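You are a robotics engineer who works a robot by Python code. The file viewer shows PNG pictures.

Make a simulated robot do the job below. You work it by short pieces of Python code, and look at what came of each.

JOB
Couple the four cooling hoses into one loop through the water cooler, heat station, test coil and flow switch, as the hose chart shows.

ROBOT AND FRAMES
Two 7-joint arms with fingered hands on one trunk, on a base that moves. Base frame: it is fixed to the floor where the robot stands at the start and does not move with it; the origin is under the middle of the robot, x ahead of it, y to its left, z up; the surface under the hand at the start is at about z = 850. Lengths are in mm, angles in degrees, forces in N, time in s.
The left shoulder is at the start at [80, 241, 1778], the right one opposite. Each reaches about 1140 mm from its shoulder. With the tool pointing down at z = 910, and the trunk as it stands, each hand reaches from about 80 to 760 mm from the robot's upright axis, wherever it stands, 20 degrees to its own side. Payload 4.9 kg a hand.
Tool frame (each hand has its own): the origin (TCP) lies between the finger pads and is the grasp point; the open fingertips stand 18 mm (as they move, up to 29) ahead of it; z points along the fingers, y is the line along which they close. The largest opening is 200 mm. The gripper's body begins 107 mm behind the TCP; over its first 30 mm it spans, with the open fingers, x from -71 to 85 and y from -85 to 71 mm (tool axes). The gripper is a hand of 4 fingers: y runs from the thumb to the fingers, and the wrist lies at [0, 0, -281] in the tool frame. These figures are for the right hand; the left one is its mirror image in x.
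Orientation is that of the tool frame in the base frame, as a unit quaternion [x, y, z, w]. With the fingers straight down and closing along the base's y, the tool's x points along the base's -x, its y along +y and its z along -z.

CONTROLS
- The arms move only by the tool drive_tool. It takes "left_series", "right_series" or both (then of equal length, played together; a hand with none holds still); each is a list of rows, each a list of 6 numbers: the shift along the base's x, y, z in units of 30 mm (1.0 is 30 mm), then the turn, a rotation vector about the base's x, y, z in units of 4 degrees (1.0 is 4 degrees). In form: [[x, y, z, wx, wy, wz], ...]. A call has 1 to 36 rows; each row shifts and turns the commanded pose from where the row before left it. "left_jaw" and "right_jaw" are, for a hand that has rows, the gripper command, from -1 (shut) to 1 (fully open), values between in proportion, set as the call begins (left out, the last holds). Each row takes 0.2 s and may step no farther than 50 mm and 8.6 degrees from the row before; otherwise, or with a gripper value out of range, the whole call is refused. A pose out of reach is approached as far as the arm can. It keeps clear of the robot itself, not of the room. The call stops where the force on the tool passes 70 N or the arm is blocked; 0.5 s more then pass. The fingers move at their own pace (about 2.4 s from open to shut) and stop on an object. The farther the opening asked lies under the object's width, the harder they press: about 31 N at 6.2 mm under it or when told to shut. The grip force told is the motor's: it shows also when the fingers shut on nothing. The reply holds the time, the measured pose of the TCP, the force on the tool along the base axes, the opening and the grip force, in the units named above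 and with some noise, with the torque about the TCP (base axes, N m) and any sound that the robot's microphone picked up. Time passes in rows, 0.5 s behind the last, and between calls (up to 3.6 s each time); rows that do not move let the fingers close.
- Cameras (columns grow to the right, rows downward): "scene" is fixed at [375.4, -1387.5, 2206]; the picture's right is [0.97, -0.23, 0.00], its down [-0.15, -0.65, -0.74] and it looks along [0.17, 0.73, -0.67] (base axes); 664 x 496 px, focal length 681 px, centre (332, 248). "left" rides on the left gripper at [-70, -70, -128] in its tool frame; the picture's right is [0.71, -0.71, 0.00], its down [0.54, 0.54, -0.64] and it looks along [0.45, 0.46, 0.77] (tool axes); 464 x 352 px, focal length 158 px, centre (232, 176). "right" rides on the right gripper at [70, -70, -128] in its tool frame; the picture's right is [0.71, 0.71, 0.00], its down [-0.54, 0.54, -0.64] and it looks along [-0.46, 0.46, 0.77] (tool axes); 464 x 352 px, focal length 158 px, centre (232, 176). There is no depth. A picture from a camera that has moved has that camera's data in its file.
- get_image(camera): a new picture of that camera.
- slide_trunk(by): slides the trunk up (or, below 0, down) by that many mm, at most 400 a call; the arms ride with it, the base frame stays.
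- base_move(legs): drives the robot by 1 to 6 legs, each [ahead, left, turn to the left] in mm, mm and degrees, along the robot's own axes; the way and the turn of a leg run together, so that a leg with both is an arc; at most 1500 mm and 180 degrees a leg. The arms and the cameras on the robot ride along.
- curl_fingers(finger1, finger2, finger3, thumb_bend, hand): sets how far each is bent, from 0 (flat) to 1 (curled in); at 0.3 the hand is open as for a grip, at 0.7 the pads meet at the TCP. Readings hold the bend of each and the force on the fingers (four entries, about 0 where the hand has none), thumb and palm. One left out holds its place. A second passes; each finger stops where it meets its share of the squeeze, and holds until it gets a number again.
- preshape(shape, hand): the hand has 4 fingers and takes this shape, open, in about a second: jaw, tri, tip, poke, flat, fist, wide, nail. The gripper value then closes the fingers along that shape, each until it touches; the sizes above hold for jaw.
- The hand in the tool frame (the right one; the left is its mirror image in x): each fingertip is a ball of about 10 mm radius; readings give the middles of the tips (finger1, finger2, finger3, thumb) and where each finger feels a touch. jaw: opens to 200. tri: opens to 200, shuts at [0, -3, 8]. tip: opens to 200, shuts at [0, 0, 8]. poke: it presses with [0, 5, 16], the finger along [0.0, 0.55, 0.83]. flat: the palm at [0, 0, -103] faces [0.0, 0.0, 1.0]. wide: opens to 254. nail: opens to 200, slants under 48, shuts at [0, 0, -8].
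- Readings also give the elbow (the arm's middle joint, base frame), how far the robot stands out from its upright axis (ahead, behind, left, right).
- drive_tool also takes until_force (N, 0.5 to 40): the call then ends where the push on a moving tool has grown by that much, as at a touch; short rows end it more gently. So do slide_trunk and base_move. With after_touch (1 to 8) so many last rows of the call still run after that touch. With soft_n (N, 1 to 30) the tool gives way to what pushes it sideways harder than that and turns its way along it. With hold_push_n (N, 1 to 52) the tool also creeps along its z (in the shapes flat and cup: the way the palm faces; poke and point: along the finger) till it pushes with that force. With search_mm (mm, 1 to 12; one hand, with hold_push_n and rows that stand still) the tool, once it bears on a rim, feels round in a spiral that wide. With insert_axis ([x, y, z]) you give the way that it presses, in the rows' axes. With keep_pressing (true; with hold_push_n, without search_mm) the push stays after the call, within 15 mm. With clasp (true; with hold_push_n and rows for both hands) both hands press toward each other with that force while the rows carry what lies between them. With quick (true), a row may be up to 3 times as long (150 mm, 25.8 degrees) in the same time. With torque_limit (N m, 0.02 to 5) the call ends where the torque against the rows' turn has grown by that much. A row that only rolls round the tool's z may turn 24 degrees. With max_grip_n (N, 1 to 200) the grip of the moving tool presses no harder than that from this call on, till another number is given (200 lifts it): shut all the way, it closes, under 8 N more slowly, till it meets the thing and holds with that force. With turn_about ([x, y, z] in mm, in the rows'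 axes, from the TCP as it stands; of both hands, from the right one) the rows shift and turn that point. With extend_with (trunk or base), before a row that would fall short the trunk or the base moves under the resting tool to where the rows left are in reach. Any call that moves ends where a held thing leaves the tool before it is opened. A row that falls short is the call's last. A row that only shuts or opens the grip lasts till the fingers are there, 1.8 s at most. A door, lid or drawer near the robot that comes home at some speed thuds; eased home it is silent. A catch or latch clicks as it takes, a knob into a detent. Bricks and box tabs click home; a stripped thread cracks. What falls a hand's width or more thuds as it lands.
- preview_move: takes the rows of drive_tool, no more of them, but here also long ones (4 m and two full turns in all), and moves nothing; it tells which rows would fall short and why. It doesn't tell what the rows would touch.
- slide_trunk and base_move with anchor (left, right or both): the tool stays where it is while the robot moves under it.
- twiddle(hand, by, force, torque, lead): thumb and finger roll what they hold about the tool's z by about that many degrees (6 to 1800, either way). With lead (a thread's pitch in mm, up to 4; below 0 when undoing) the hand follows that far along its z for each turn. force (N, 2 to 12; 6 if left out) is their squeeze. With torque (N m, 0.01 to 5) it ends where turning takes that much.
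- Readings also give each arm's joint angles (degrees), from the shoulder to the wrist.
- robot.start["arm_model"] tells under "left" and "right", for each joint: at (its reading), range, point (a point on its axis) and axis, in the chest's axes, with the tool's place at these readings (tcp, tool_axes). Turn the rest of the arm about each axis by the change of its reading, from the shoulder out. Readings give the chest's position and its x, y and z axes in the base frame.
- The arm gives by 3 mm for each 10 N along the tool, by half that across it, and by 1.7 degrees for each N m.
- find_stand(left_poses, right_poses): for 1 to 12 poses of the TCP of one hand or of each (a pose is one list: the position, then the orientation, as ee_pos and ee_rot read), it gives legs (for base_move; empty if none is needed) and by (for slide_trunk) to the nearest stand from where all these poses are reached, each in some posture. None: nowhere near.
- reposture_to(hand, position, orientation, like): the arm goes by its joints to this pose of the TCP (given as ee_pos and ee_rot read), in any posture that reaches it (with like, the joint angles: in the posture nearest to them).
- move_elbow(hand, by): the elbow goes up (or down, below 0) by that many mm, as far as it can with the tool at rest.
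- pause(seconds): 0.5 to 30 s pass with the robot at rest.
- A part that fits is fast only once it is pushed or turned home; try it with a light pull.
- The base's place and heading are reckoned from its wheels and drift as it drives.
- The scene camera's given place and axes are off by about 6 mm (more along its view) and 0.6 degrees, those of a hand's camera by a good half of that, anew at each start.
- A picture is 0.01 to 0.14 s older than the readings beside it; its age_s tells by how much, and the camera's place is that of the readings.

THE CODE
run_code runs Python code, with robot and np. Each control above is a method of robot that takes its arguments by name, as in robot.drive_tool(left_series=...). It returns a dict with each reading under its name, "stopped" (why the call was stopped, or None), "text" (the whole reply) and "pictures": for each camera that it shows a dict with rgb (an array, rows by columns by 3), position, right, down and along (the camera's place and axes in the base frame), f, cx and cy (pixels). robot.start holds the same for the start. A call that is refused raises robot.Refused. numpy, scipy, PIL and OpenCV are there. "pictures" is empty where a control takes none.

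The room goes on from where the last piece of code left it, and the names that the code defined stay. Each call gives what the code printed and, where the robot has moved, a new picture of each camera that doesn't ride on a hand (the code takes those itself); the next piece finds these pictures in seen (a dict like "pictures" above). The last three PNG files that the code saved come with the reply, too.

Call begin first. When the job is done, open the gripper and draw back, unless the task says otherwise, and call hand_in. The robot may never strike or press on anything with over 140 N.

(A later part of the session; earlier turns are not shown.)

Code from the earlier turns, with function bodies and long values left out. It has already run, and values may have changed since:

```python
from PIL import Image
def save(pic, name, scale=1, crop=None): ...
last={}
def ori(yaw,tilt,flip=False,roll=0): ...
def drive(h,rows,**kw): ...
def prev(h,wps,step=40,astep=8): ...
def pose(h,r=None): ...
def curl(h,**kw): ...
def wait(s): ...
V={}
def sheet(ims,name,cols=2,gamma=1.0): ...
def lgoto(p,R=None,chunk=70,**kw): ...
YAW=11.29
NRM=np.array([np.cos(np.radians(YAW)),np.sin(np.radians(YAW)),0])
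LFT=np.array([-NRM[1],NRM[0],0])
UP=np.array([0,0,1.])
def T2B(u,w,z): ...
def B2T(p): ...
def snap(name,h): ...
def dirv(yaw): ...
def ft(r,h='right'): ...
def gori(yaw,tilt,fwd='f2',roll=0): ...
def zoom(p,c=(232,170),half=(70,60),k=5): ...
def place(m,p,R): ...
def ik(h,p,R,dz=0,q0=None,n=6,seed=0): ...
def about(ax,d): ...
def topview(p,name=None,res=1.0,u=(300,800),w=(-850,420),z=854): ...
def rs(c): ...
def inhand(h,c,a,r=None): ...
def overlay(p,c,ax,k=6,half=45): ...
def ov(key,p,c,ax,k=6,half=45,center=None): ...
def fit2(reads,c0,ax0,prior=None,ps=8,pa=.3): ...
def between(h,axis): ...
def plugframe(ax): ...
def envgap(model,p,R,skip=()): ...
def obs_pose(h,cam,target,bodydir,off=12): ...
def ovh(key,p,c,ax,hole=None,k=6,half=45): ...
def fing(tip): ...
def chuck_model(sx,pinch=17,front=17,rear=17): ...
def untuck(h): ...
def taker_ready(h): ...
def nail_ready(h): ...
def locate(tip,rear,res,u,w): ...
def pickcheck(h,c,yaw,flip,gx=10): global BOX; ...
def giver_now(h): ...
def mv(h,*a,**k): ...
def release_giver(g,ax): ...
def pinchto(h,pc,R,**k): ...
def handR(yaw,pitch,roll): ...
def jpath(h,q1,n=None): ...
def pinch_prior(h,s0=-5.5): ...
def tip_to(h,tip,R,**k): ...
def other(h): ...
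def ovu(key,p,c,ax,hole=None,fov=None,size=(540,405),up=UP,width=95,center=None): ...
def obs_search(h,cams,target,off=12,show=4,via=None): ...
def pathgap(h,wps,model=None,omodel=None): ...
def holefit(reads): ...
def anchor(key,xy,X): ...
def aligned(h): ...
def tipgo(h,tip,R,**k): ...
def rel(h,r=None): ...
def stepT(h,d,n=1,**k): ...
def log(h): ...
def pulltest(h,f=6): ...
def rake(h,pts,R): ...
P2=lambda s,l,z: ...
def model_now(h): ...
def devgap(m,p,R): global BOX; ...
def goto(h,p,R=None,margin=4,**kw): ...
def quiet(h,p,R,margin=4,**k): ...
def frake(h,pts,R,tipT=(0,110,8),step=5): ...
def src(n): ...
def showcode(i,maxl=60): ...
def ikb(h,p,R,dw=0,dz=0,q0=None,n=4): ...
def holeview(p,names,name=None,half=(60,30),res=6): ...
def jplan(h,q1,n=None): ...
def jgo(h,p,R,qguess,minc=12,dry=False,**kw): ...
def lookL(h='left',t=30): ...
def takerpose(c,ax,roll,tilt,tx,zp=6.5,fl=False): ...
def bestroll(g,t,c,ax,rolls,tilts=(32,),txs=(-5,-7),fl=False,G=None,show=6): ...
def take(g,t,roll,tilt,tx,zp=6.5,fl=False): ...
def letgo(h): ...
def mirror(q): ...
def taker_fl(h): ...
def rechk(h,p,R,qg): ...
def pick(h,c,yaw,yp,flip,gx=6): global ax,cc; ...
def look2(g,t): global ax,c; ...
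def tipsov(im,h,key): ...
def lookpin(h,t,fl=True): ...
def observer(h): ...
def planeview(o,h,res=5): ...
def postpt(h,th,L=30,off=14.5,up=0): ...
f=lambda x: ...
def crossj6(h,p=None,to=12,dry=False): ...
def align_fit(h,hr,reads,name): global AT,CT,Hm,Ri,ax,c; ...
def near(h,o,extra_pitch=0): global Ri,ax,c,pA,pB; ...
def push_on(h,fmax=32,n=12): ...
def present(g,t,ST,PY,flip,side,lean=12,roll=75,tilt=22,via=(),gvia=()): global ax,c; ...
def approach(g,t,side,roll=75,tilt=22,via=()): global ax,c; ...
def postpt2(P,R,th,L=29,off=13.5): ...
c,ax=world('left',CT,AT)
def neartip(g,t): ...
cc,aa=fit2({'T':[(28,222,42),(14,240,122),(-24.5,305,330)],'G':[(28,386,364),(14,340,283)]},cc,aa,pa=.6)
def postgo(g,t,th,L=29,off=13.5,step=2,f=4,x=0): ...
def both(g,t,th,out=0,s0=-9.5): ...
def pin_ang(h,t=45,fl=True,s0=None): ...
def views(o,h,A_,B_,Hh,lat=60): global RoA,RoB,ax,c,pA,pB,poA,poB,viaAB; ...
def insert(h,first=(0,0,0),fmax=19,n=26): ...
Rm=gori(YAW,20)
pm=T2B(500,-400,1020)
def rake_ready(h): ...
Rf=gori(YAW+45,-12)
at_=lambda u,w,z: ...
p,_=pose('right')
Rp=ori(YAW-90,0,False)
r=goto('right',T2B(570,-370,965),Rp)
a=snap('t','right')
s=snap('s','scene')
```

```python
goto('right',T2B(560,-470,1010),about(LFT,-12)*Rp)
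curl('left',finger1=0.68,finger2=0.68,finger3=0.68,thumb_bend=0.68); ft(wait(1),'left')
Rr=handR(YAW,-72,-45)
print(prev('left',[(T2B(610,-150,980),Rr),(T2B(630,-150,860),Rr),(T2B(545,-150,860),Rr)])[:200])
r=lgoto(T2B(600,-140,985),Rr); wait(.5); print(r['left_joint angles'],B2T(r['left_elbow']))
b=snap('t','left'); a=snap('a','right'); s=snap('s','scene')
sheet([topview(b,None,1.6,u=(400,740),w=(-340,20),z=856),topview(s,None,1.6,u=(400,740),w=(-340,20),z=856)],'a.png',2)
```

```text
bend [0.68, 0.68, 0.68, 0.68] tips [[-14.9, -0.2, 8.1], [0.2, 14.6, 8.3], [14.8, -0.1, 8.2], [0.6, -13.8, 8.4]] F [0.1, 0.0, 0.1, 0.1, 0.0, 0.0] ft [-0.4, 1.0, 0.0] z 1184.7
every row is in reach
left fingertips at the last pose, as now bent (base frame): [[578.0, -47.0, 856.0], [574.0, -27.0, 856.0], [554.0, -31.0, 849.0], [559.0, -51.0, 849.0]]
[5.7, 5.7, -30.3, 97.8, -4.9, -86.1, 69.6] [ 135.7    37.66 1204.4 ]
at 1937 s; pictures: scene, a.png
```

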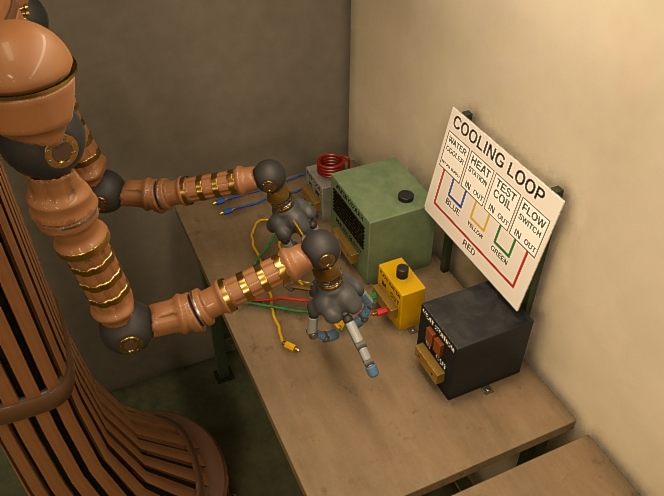

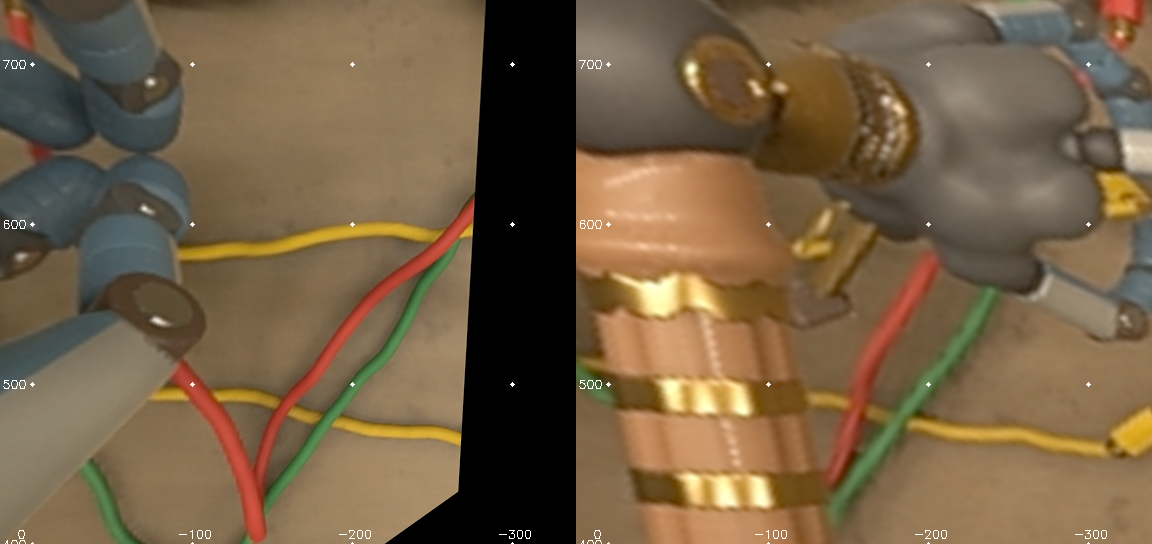

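```python
Rr=handR(YAW,-83,0)
print(pathgap('left',[(T2B(630,-150,900),Rr),(T2B(630,-150,866),Rr),(T2B(558,-138,866),Rr)],model_now('left'),place(model_now('right'),*pose('right'))))
z=rake('left',[(628,-150),(590,-145),(556,-138)],Rr); print(last['left_finger forces'],last['left_ft_force'])
a=snap('a','right'); im1=topview(a,None,2.2,u=(440,700),w=(-430,-160),z=857.4)
p,_=pose('left'); quiet('left',p+NRM*12+UP*5,Rr,step=4); quiet('left',p+NRM*30+UP*60,Rr); lgoto(T2B(600,-80,1010),Rr)
a=snap('a','right'); im2=topview(a,None,2.2,u=(440,700),w=(-430,-160),z=857.4)
sheet([im1,im2],'a.png',2)
```

```text
((-4.6, 11, 11), 71.2)
stopped in row 11 (left hand): the force on the tool changed by as much as was asked; the  [ 627.25 -149.59  871.  ] [0.5, -0.1, 0.7]
z 864.0596307868694
[0.0, 0.0, 0.1, 0.1, 0.0, 0.0] [0.2, 0.6, -0.7]
at 1954 s; pictures: scene, a.png
```

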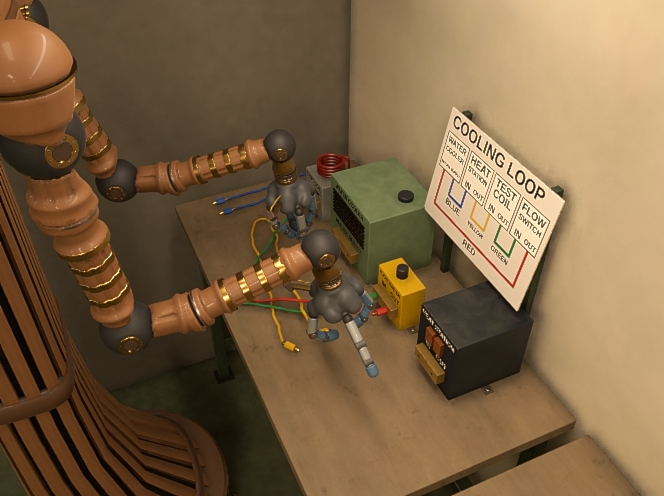

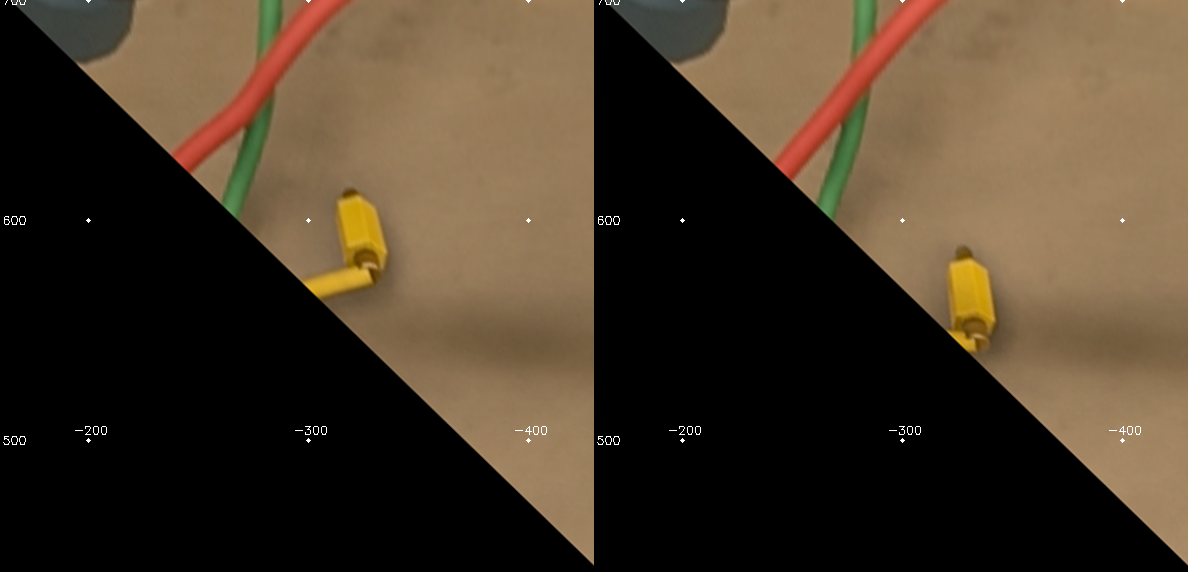

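```python
goto('right',T2B(540,-560,1020),about(LFT,-12)*Rp)
Rr=handR(YAW,-83,-45)
print(pathgap('left',[(T2B(585,-296,930),Rr),(T2B(585,-296,872),Rr),(T2B(592,-340,872),Rr)],model_now('left'),place(model_now('right'),*pose('right'))))
lgoto(T2B(585,-290,950),Rr); wait(.5)
b=snap('t','left'); im1=topview(b,None,2.2,u=(440,700),w=(-430,-160),z=857.4)
Image.fromarray(im1).save('a.png')
```

```text
goto err [-1.88  1.04  3.1 ] 0.3 ["right joints allow a turn about the tool's z of: [180.0, -150.0]", 'stops so far: 2, the hardest at 89 N']
((1.8, 2, 11), 10.7)
at 1961 s; pictures: scene, a.png
```

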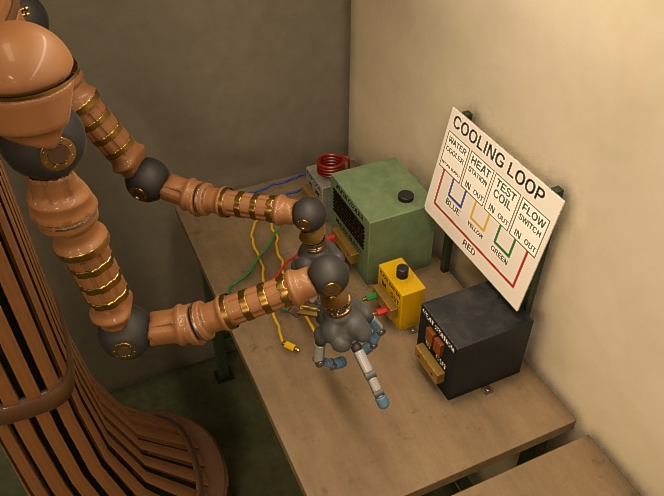

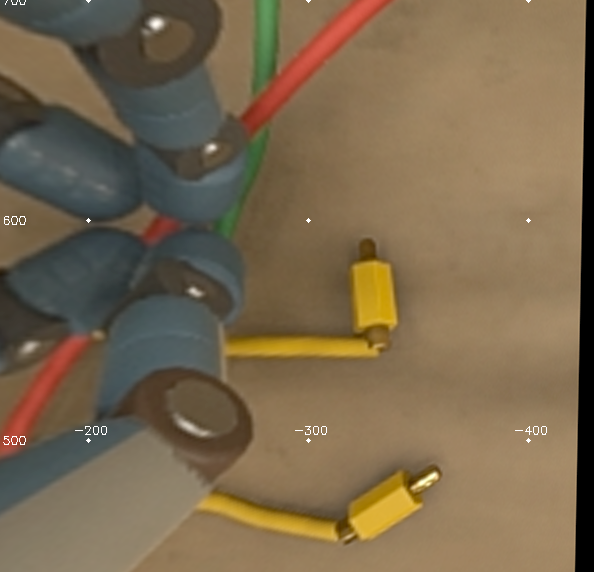

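```python
goto('right',T2B(540,-660,1020),about(LFT,-12)*Rp)
z=rake('left',[(579,-296),(586,-318),(588,-337)],Rr); print(last['left_finger forces'],last['left_ft_force'])
p,_=pose('left'); quiet('left',p+LFT*8+NRM*4+UP*8,Rr,step=4); quiet('left',p+LFT*15+UP*60,Rr); lgoto(T2B(585,-270,960),Rr); wait(.5)
b=snap('t','left'); topview(b,'a.png',2.5,u=(420,700),w=(-430,-160),z=857.4)
```

```text
stopped in row 11 (left hand): the force on the tool changed by as much as was asked; the  [ 578.14 -296.52  872.1 ] [0.9, -1.2, 3.5]
z 865.1596307868695
[0.1, 0.0, 0.1, 0.0, 0.1, 0.0] [0.2, -0.1, -0.2]
at 1975 s; pictures: scene, a.png
```

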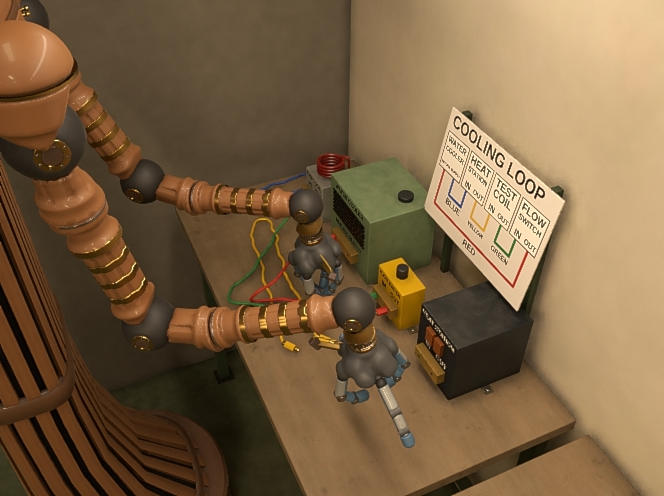

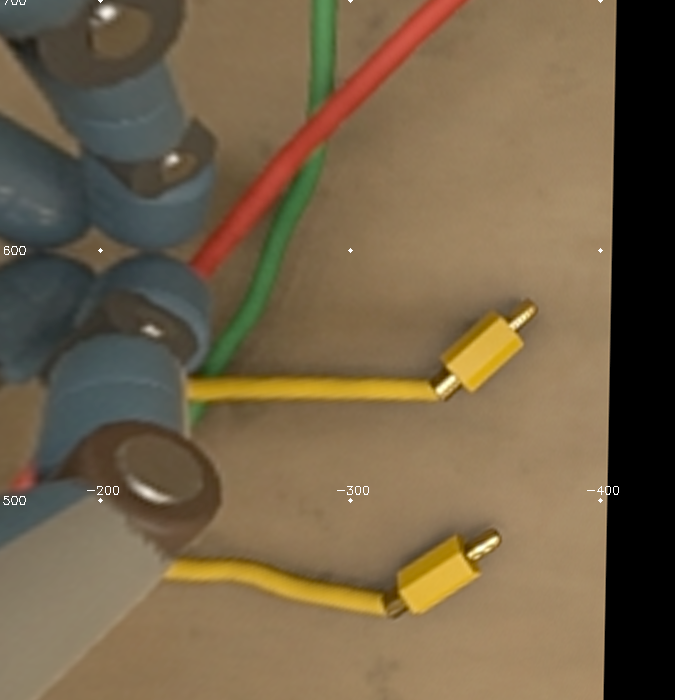

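```python
lgoto(T2B(560,-100,1030),handR(YAW,-65,-60)); taker_fl('left')
ST=T2B(575,-370,938); PY=YAW-62
pp,RR=takerpose(ST,dirv(PY),76,26,-8,fl=True)
pw=T2B(500,-120,1010)
jgo('left',pw,RR,[-10,-25,0,100,70,15,20],dry=True)
print(ik('left',pp,RR,q0=[-10,-10,-20,80,70,40,30])[0][:4])
r=jgo('left',pw,RR,[-10,-25,0,100,70,15,20])
print(prev('left',[(pp-RR.apply([0,0,150])+LFT*60+UP*10,RR),(pp,RR)])[:150])
Rp=ori(YAW-35,0,False)
print(pathgap('right',[(T2B(545,-375,940),Rp),(T2B(564,-357,860),Rp)],model_now('right'),place(model_now('left'),*pose('left'))))
```

```text
bend [0.63, 0.53, 0.63, 0.43] tips [[-27.8, -0.6, 7.7], [0.0, 52.3, 8.0], [27.6, -0.6, 7.6], [-0.7, -80.3, 8.0]] F [0.1, 0.1, 0.0, 0.0, 0.0, 0.0] ft [-0.2, 0.2, 0.0] z 1031.2
target (0.0, 40.0, array([-11., -26., -17.,  99.,  80.,  30.,  17.]), array([-106.,   70., 1225.]))
gaps (99.5, 0, 11) 133.3 zmin 1012.0
(0.0, 52.0, array([-51.,  11., -13.,  54.,  94.,  61.,  28.]), array([ 125.,  -54., 1213.]))
target (0.0, 40.0, array([-11., -26., -17.,  99.,  80.,  30.,  17.]), array([-106.,   70., 1225.]))
gaps (99.5, 0, 11) 133.3 zmin 1012.0
[3.5, -28.2, -23.0, 98.6, 68.5, 22.1, 23.2] [ 508.37 -111.69 1007.9 ]
every row is in reach
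left fingertips at the last pose, as now bent (base frame): [[638.0, -240.0, 966.0], [620.0, -194.0, 933.0], [628.0, -249.0, 912
((6.9, 8, 11), 97.1)
at 1991 s; pictures: scene
```

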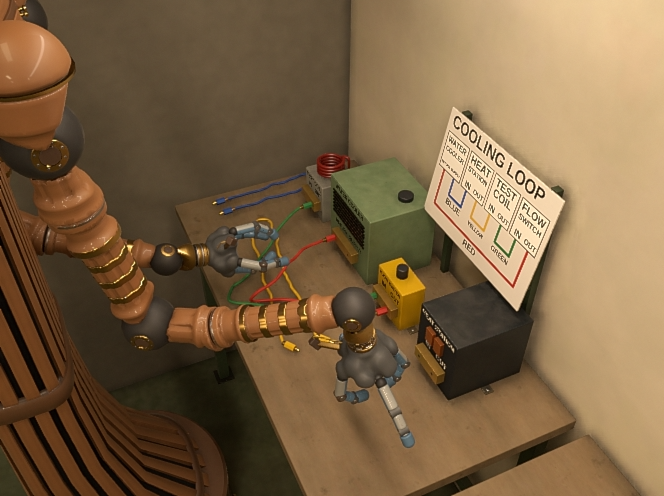

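```python
r=goto('right',T2B(540,-385,945),Rp); wait(.5); print(r['right_joint angles'],B2T(r['right_elbow']))
a=snap('t','right'); topview(a,'a.png',4,u=(490,620),w=(-440,-270),z=857.4)
```

```text
[-22.8, 4.6, 18.3, 95.0, -1.6, -99.1, -51.3] [ 127.5  -413.05 1198.6 ]
at 1994 s; pictures: scene, a.png
```

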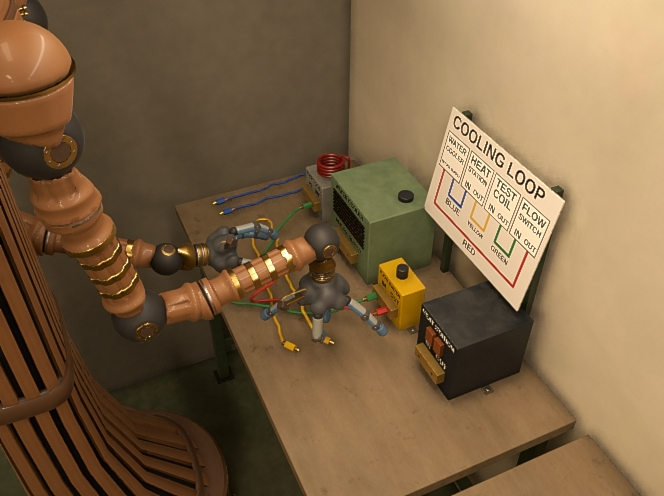

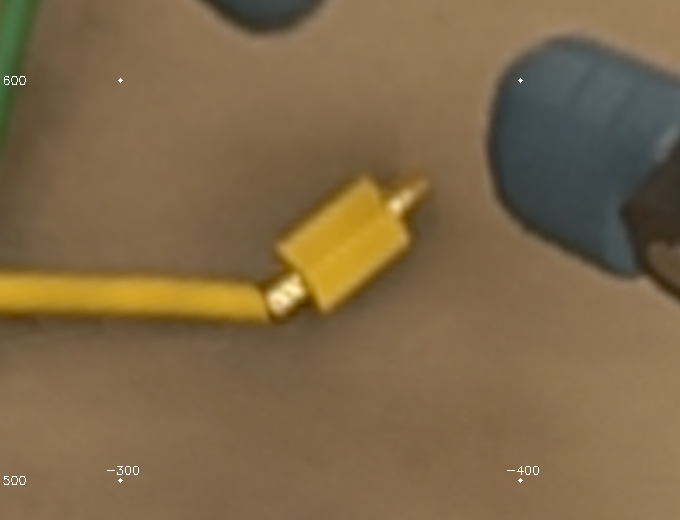

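```python
c,yaw=locate((428,180),(270,306),4,(490,620),(-440,-270))
ok=pick('right',c,yaw,YAW-61,False,gx=6.5)
```

```text
plug [ 558.16 -355.88  857.4 ] yaw -40.1 len 50.5
gap (92.4, 0, 5) (0.0, 30.0, array([-36.,  11.,  34.,  76.,  -6., -85., -26.]), array([ 155., -384., 1210.]))
touch [622.0, -244.4, 852.5] [ 622.   -243.91  857.4 ] [0.0, 0.2, 0.1, 0.0, 0.2, 0.1]
  bend [0.13, 0.73, 0.11, 0.61] tips [[134.9, 0.4, -4.8], [-0.3, 16.7, -8.3], [-137.3, 0.3, -6.8], [-0.1, -18.7, -7.4]] F [3.3, 3.2, 3.2, 0.0, 3.4, 0.1] ft [0.0, -1.1, 6.6] z 852.7
  bend [0.23, 0.72, 0.22, 0.62] tips [[120.5, 0.0, 4.6], [-0.1, 17.9, -7.7], [-121.2, -0.1, 3.4], [0.6, -16.9, -8.6]] F [0.0, 3.4, 0.0, 0.0, 3.5, 0.1] ft [-0.3, 0.5, 0.0] z 881.3
16.5 5.0
True
  bend [0.25, 0.73, 0.25, 0.62] tips [[115.9, 0.1, 6.1], [-0.8, 17.7, -8.1], [-116.4, -1.2, 6.0], [0.6, -16.9, -8.6]] F [0.0, 6.5, 0.1, 0.0, 6.6, 0.0] ft [-0.4, 0.0, -0.8] z 881.3
[None, [-0.6, 9.7, -7.0], None, [1.3, -8.7, -8.1]]
at 2007 s; pictures: scene, a.png
```

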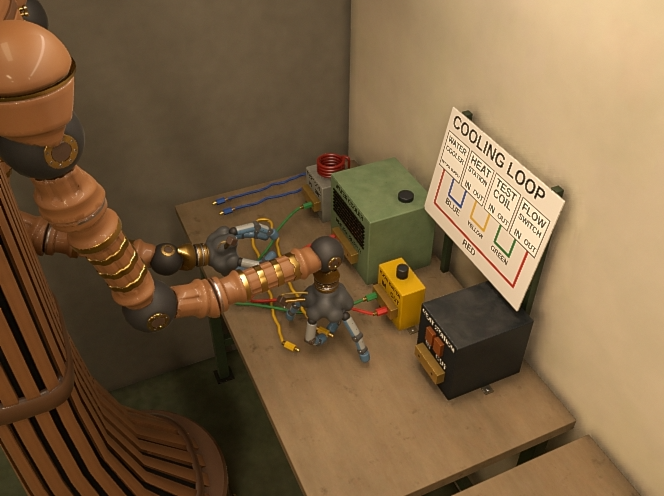

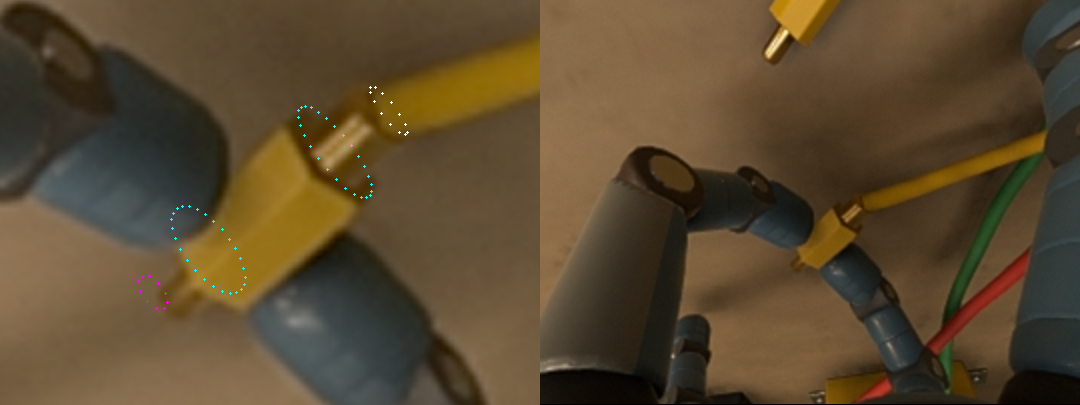

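```python
s=snap('s','scene')
Image.fromarray(np.asarray(s['rgb'])).resize((1328,992),Image.BICUBIC).save('s.png')
sheet([ov('R',snap('g','right'),cc,ax),zoom(V['g'],(232,150),(135,101),2)],'a.png',2)
r=wait(.5)
for h in ('left','right'): print(h,B2T(r[h+'_ee_pos']),r[h+'_joint angles'],r[h+'_finger forces'],r[h+'_ft_force'],r[h+'_touch'])
print(r['chest position'])
```

```text
Traceback (most recent call last):
  File "code240", line 5, in <module>
    for h in ('left','right'): print(h,B2T(r[h+'_ee_pos']),r[h+'_joint angles'],r[h+'_finger forces'],r[h+'_ft_force'],r[h+'_touch'])
                                                                                                                       ~^^^^^^^^^^^^
KeyError: 'left_touch'
at 2007 s; pictures: scene, s.png, a.png
```

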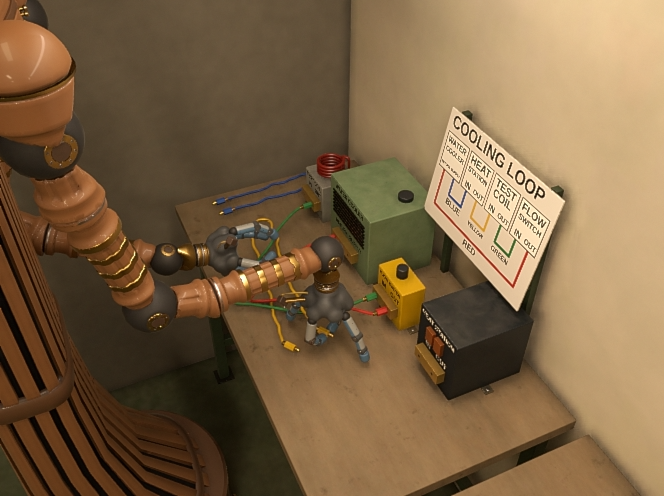

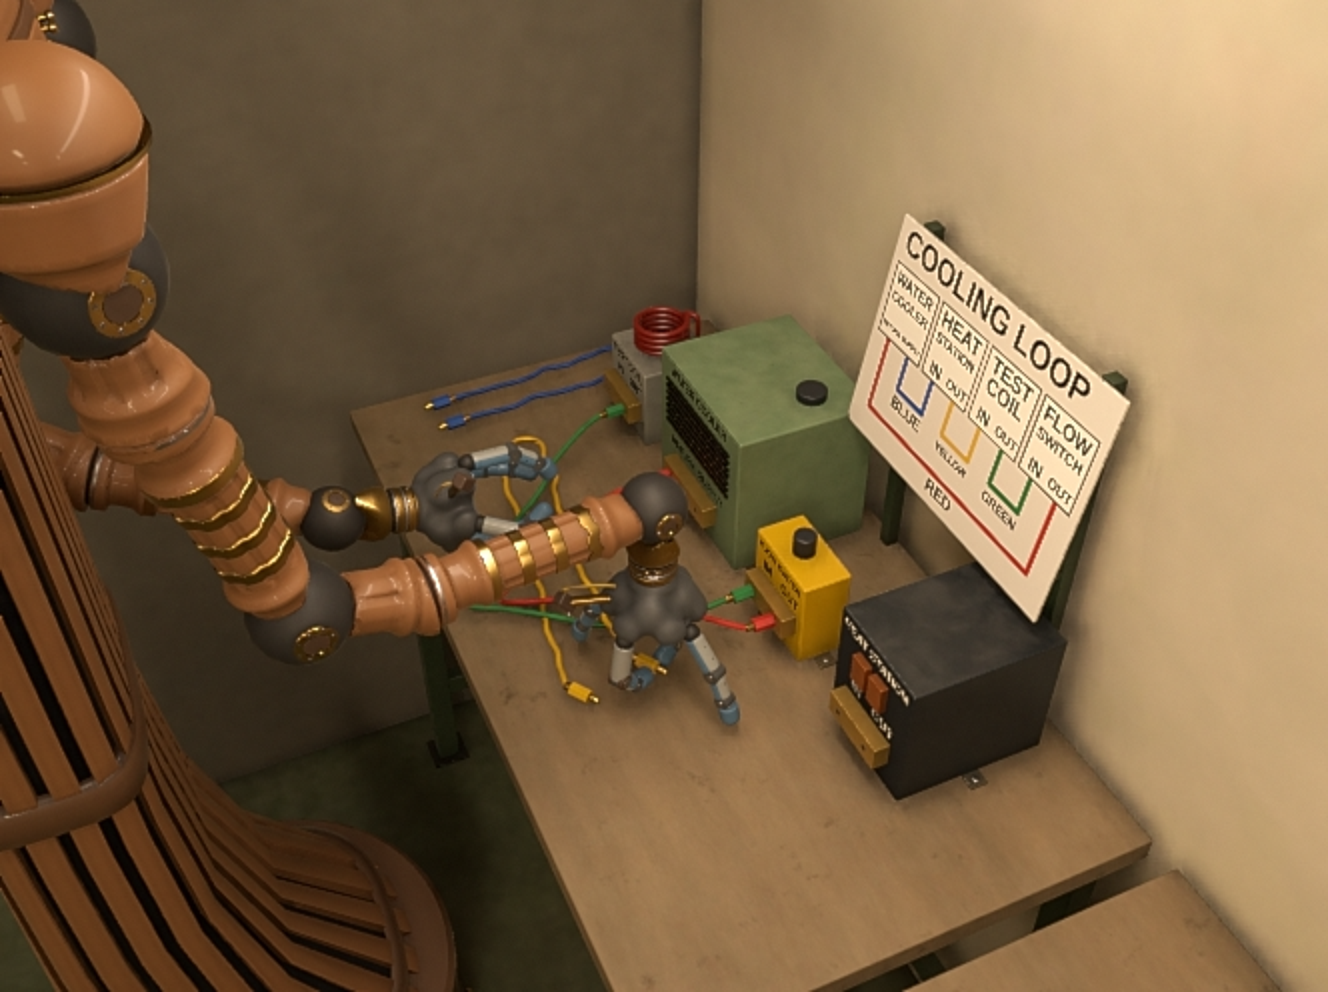

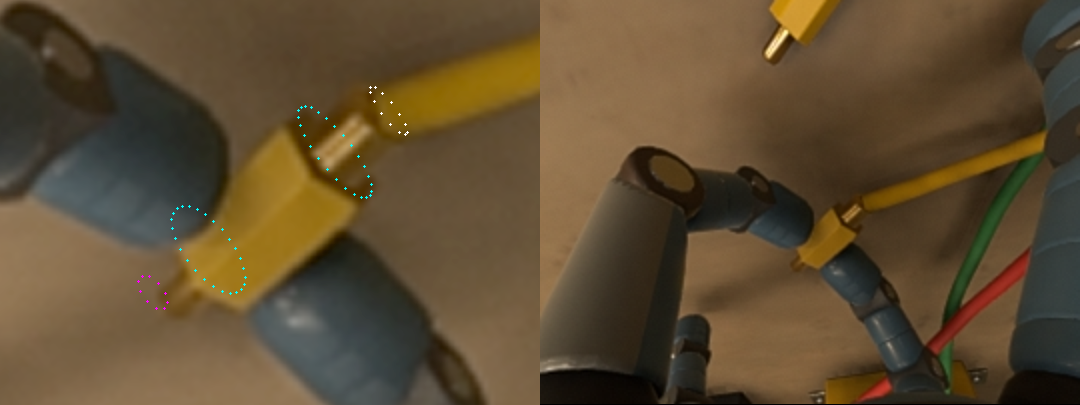

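```python
c,ax=fit2({'R':[(28,172,312),(-14,322,163),(-24.5,378,112)]},cc,ax,between('right',1)); CT,AT=inhand('right',c,ax); print(CT,AT,B2T(c),B2T(ax))
r=last
for h in ('left','right'): print(h,B2T(r[h+'_ee_pos']),r[h+'_joint angles'],r[h+'_finger forces'],r[h+'_ft_force'],r.get(h+'_touch'))
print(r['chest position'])
for i in range(213,236): showcode(i,14)
```

```text
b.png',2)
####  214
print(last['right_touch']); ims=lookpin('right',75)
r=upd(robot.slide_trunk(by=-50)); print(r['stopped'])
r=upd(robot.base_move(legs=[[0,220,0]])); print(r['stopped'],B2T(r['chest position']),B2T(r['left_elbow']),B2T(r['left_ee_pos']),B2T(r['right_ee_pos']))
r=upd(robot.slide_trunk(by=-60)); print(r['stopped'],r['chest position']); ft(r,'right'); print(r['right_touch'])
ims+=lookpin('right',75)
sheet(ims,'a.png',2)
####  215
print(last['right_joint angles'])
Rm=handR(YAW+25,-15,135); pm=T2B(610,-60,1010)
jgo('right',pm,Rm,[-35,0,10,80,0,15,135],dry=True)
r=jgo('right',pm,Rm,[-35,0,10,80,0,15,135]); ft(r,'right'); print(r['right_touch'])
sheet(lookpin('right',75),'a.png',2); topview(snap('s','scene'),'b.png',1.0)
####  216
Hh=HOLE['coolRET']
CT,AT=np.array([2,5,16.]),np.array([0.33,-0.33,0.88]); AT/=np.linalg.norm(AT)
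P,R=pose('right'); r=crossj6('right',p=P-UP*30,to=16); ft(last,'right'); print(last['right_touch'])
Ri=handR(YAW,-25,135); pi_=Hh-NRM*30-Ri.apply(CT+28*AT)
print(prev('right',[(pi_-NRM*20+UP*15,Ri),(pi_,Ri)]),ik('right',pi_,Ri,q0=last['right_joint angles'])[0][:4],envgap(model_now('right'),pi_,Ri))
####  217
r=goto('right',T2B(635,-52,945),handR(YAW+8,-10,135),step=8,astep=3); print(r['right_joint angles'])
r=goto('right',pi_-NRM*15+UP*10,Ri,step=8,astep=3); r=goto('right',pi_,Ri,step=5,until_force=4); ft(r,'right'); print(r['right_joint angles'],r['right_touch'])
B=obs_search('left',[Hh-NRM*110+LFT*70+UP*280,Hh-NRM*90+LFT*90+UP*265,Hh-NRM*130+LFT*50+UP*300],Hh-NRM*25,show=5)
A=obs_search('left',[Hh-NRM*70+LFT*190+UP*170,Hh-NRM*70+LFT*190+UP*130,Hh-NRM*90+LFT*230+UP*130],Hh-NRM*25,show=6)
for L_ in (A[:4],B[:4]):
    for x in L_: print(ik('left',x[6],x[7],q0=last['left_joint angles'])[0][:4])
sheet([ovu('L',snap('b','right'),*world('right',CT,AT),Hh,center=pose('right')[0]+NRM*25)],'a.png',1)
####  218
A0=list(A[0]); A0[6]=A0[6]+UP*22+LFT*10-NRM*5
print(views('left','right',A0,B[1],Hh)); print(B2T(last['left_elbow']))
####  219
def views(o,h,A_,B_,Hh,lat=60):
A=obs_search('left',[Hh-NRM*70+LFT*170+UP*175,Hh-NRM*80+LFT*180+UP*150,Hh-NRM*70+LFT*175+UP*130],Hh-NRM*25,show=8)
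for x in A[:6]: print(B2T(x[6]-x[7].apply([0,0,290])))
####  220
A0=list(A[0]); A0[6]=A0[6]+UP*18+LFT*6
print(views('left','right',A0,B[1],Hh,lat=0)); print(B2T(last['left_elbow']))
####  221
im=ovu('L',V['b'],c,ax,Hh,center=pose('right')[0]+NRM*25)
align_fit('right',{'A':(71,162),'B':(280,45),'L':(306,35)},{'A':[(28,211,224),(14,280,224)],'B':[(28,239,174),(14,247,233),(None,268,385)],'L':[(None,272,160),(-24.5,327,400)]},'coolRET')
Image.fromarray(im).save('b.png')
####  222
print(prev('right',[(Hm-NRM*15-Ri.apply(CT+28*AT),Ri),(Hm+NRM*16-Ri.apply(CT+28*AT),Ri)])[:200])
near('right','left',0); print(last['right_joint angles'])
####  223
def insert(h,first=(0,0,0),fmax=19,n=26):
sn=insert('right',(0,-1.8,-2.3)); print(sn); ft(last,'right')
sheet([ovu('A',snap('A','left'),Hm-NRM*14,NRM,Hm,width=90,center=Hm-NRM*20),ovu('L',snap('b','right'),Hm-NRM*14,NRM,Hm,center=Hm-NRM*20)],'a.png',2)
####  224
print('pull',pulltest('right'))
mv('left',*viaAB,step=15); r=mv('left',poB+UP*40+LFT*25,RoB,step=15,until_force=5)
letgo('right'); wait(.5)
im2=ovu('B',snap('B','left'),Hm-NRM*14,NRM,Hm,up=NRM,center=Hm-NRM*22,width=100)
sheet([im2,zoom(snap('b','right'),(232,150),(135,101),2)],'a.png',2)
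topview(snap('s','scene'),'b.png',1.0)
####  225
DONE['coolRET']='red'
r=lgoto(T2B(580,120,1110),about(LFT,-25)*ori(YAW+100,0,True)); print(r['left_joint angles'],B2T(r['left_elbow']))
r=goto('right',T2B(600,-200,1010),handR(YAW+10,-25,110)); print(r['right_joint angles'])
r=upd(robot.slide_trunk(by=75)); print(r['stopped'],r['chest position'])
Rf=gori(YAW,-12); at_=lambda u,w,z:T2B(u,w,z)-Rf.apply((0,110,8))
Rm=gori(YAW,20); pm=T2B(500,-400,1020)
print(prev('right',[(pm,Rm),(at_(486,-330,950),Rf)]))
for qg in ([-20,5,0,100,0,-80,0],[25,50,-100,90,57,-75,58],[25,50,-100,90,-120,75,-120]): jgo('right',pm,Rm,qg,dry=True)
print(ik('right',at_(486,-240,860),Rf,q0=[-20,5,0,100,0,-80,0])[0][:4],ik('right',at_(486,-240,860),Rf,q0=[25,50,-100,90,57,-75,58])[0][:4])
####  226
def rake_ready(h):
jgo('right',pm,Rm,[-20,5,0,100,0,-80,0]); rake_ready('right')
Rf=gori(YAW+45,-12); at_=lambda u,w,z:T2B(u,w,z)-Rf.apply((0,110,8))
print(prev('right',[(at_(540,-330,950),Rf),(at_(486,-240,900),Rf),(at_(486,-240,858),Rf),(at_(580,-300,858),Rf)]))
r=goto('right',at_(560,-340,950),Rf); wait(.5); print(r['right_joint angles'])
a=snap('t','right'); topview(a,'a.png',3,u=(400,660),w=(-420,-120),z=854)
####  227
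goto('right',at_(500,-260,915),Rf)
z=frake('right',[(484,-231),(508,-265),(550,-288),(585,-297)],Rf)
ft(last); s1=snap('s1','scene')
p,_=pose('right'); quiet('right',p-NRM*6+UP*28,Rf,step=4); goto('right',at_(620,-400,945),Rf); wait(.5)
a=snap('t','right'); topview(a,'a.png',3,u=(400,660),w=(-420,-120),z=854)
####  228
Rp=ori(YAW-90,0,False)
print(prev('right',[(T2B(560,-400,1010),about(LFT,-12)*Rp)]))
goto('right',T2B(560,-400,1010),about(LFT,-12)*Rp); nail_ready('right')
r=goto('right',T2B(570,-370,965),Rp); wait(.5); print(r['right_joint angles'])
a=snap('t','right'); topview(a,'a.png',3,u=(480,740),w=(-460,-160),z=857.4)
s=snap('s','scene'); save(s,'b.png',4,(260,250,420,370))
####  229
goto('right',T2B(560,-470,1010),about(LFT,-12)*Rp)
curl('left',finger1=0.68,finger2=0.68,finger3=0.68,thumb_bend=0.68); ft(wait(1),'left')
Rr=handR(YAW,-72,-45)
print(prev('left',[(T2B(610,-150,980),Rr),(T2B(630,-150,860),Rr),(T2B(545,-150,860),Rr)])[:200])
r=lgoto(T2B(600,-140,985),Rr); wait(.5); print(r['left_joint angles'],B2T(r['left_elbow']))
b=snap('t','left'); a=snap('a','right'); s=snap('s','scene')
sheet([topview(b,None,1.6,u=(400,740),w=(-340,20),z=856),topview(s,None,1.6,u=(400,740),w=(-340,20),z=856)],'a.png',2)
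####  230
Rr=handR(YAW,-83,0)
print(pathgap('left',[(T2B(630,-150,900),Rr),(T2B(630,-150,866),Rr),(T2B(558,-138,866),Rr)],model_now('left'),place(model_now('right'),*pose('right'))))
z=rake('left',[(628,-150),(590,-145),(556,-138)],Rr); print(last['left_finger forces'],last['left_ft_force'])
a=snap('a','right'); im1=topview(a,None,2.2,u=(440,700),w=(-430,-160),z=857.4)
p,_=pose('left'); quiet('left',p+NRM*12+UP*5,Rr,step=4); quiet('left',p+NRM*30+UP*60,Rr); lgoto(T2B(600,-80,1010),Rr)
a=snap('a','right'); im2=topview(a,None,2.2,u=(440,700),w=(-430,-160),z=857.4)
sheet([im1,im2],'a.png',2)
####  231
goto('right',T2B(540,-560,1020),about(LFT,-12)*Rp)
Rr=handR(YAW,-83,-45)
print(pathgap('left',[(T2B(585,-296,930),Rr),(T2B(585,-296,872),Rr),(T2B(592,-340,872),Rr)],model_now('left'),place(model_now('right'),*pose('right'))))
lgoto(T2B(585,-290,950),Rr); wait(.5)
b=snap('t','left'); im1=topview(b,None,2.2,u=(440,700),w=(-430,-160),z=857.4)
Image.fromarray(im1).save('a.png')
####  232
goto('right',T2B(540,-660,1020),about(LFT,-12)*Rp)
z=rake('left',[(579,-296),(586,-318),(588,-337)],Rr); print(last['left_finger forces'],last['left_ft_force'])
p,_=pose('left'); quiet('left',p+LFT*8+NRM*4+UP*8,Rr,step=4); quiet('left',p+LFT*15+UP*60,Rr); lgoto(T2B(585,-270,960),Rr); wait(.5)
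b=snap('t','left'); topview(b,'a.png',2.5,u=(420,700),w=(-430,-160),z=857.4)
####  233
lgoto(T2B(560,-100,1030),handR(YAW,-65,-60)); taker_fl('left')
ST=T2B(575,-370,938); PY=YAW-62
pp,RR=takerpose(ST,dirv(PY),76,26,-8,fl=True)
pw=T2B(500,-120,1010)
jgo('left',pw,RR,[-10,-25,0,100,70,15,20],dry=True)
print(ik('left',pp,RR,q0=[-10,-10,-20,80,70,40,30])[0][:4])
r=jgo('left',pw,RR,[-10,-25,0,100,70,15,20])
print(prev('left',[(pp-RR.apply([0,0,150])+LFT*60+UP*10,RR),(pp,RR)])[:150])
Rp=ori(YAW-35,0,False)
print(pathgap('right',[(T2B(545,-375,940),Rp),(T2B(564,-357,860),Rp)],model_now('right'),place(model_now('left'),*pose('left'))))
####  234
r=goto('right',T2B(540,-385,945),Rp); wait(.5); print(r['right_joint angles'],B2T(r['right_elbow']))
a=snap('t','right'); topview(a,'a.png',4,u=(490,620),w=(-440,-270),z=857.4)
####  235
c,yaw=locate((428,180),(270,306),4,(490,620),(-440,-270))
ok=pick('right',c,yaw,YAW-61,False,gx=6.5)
at 2007 s; pictures: none, as the robot has not moved
```

```python
print(CT,AT,B2T(c),B2T(ax))
r=last
for h in ('left','right'): print(h,B2T(r[h+'_ee_pos']),r[h+'_joint angles'],r[h+'_finger forces'],r[h+'_ft_force'],r.get(h+'_touch'))
for i in range(198,214): showcode(i,12)
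```

```text
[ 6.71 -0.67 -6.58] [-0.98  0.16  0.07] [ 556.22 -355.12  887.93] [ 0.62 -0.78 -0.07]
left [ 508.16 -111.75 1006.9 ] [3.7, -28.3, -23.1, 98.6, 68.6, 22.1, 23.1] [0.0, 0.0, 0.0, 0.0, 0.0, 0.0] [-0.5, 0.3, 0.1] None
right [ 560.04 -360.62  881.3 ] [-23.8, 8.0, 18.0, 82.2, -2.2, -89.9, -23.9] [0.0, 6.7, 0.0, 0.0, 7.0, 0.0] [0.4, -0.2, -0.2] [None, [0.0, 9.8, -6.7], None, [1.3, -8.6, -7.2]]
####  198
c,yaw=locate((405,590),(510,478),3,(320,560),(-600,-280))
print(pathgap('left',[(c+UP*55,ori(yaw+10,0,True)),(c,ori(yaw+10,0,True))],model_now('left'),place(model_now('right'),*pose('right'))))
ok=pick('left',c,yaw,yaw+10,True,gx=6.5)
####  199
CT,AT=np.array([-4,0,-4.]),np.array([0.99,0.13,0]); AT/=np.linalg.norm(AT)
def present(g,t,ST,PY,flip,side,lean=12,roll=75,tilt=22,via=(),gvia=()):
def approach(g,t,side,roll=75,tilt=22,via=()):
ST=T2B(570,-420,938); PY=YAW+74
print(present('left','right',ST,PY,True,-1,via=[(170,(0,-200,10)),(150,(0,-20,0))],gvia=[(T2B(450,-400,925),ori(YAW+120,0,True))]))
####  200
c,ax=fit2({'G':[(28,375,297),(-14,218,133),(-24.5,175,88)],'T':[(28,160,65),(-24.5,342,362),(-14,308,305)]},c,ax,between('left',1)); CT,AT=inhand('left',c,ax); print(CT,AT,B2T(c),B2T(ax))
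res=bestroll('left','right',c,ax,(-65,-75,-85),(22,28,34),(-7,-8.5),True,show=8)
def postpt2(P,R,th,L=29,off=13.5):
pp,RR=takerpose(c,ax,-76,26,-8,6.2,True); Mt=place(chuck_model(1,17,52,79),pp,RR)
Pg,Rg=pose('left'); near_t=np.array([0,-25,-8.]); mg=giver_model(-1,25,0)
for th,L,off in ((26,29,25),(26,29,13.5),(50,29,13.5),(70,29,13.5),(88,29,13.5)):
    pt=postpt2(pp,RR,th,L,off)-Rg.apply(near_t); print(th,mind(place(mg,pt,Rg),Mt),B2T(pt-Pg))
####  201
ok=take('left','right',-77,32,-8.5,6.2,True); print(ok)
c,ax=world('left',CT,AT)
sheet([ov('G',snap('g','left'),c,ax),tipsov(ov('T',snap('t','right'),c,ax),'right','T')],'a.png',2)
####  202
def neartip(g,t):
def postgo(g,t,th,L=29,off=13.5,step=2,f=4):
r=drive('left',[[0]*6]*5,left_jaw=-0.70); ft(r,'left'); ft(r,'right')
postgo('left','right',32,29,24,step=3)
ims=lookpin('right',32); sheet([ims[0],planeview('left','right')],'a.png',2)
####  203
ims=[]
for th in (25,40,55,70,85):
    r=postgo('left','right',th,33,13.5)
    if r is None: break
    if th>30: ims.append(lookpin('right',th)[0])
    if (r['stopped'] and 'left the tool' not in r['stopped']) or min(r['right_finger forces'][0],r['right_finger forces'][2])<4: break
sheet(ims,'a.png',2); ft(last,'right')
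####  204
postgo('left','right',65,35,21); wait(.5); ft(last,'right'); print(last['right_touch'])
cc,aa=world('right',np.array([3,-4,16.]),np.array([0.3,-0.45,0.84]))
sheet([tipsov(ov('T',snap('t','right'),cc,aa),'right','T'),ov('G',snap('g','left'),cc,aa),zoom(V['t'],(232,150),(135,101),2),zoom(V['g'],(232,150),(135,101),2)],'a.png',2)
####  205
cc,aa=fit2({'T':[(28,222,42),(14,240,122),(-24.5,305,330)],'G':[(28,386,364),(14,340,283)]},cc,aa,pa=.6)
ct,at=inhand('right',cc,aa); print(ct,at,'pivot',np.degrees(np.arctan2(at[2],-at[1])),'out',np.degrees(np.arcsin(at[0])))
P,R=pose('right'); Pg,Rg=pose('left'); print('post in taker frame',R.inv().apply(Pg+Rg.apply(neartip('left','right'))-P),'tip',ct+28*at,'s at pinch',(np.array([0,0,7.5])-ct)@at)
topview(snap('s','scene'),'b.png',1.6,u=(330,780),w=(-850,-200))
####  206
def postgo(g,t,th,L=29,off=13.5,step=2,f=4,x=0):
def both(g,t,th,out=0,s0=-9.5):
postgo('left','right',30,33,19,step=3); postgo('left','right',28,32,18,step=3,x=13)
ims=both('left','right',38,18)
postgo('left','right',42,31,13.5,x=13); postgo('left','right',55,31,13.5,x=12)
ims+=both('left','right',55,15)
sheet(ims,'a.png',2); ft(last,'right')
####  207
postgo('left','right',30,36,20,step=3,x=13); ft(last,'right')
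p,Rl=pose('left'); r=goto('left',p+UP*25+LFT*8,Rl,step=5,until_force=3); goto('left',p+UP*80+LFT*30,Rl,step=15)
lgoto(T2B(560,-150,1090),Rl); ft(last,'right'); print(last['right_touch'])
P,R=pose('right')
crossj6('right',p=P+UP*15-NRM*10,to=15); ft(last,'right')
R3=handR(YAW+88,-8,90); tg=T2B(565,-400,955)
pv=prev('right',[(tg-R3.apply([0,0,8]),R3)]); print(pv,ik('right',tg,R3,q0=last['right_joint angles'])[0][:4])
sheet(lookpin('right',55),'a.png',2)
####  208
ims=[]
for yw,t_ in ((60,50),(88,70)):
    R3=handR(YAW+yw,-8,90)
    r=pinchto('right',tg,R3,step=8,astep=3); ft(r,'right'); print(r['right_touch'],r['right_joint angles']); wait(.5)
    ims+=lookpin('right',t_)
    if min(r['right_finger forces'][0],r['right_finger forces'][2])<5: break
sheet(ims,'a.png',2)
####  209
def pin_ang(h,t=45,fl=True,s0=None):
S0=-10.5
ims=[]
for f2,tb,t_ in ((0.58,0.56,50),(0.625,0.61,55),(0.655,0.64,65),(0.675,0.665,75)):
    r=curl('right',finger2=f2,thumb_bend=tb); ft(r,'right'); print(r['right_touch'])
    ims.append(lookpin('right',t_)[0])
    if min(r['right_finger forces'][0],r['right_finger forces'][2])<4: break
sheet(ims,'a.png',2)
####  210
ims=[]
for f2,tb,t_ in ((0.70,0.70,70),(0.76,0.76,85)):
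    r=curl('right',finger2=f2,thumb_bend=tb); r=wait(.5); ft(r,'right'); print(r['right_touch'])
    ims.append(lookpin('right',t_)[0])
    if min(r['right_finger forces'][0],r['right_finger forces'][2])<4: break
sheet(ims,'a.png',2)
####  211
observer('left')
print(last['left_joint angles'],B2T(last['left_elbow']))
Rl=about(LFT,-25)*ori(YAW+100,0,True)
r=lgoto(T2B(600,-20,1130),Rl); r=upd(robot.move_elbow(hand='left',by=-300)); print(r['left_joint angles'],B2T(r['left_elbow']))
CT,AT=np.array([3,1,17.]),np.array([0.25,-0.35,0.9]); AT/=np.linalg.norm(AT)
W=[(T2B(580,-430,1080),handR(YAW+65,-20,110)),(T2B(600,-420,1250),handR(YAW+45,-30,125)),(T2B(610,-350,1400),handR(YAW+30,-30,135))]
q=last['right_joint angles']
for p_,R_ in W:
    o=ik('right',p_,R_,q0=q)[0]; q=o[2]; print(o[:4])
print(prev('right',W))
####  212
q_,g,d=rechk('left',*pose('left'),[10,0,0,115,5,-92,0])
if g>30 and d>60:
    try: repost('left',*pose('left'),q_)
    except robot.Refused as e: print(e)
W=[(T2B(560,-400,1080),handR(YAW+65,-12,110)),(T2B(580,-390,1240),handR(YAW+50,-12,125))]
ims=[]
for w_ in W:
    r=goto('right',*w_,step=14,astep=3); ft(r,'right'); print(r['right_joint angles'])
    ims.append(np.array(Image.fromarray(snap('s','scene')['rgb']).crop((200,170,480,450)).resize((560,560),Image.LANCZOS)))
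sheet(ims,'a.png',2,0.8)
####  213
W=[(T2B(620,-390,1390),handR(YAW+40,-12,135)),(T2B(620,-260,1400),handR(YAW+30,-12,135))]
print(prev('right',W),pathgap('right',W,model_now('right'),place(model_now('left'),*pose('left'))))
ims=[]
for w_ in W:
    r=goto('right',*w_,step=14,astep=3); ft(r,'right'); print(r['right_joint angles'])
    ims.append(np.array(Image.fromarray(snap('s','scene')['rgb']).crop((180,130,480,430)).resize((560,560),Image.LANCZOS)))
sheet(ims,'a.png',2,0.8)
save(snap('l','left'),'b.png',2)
at 2007 s; pictures: none, as the robot has not moved
```

```python
CT=np.array([6.0,-0.3,-5.0]); AT=np.array([-0.985,0.16,0.04]); AT/=np.linalg.norm(AT)
ST=T2B(575,-370,938); PY=YAW-62
print(present('right','left',ST,PY,False,+1,via=[(150,(0,60,10))]))
```

```text
((19.0, 5, 11), 77.6) every row is in reach
right fingertips at the last pose, as now bent (base frame): [[566.0, -167.0, 927.0], [655.0, -244
  bend [0.26, 0.73, 0.26, 0.62] tips [[115.9, 0.1, 6.1], [-0.8, 17.7, -8.1], [-115.8, -0.2, 5.8], [0.6, -16.9, -8.6]] F [0.0, 6.8, 0.0, 0.0, 6.6, 0.1] ft [0.2, 0.3, 0.4] z 933.8
[None, [-1.6, 9.8, -7.1], None, [1.2, -9.8, -7.3]] [-21.3, 17.2, 17.0, 76.7, -10.1, -104.0, -24.9]
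((44.5, 0, 11), 7.3) every row is in reach
left fingertips at the last pose, as now bent (base frame): [[585.0, -267.0, 982.0], [557.0, -226.
[-34.3, 25.3, -66.7, 49.8, 133.5, 93.0, 34.8]
  bend [0.26, 0.73, 0.26, 0.62] tips [[115.9, 0.1, 6.1], [0.9, 17.1, -8.0], [-115.8, -0.2, 5.8], [0.1, -14.8, -8.8]] F [0.0, 6.6, 0.0, 0.1, 6.9, 0.0] ft [0.6, -0.5, -0.2] z 934.0
True
at 2020 s; pictures: scene, a.png
```

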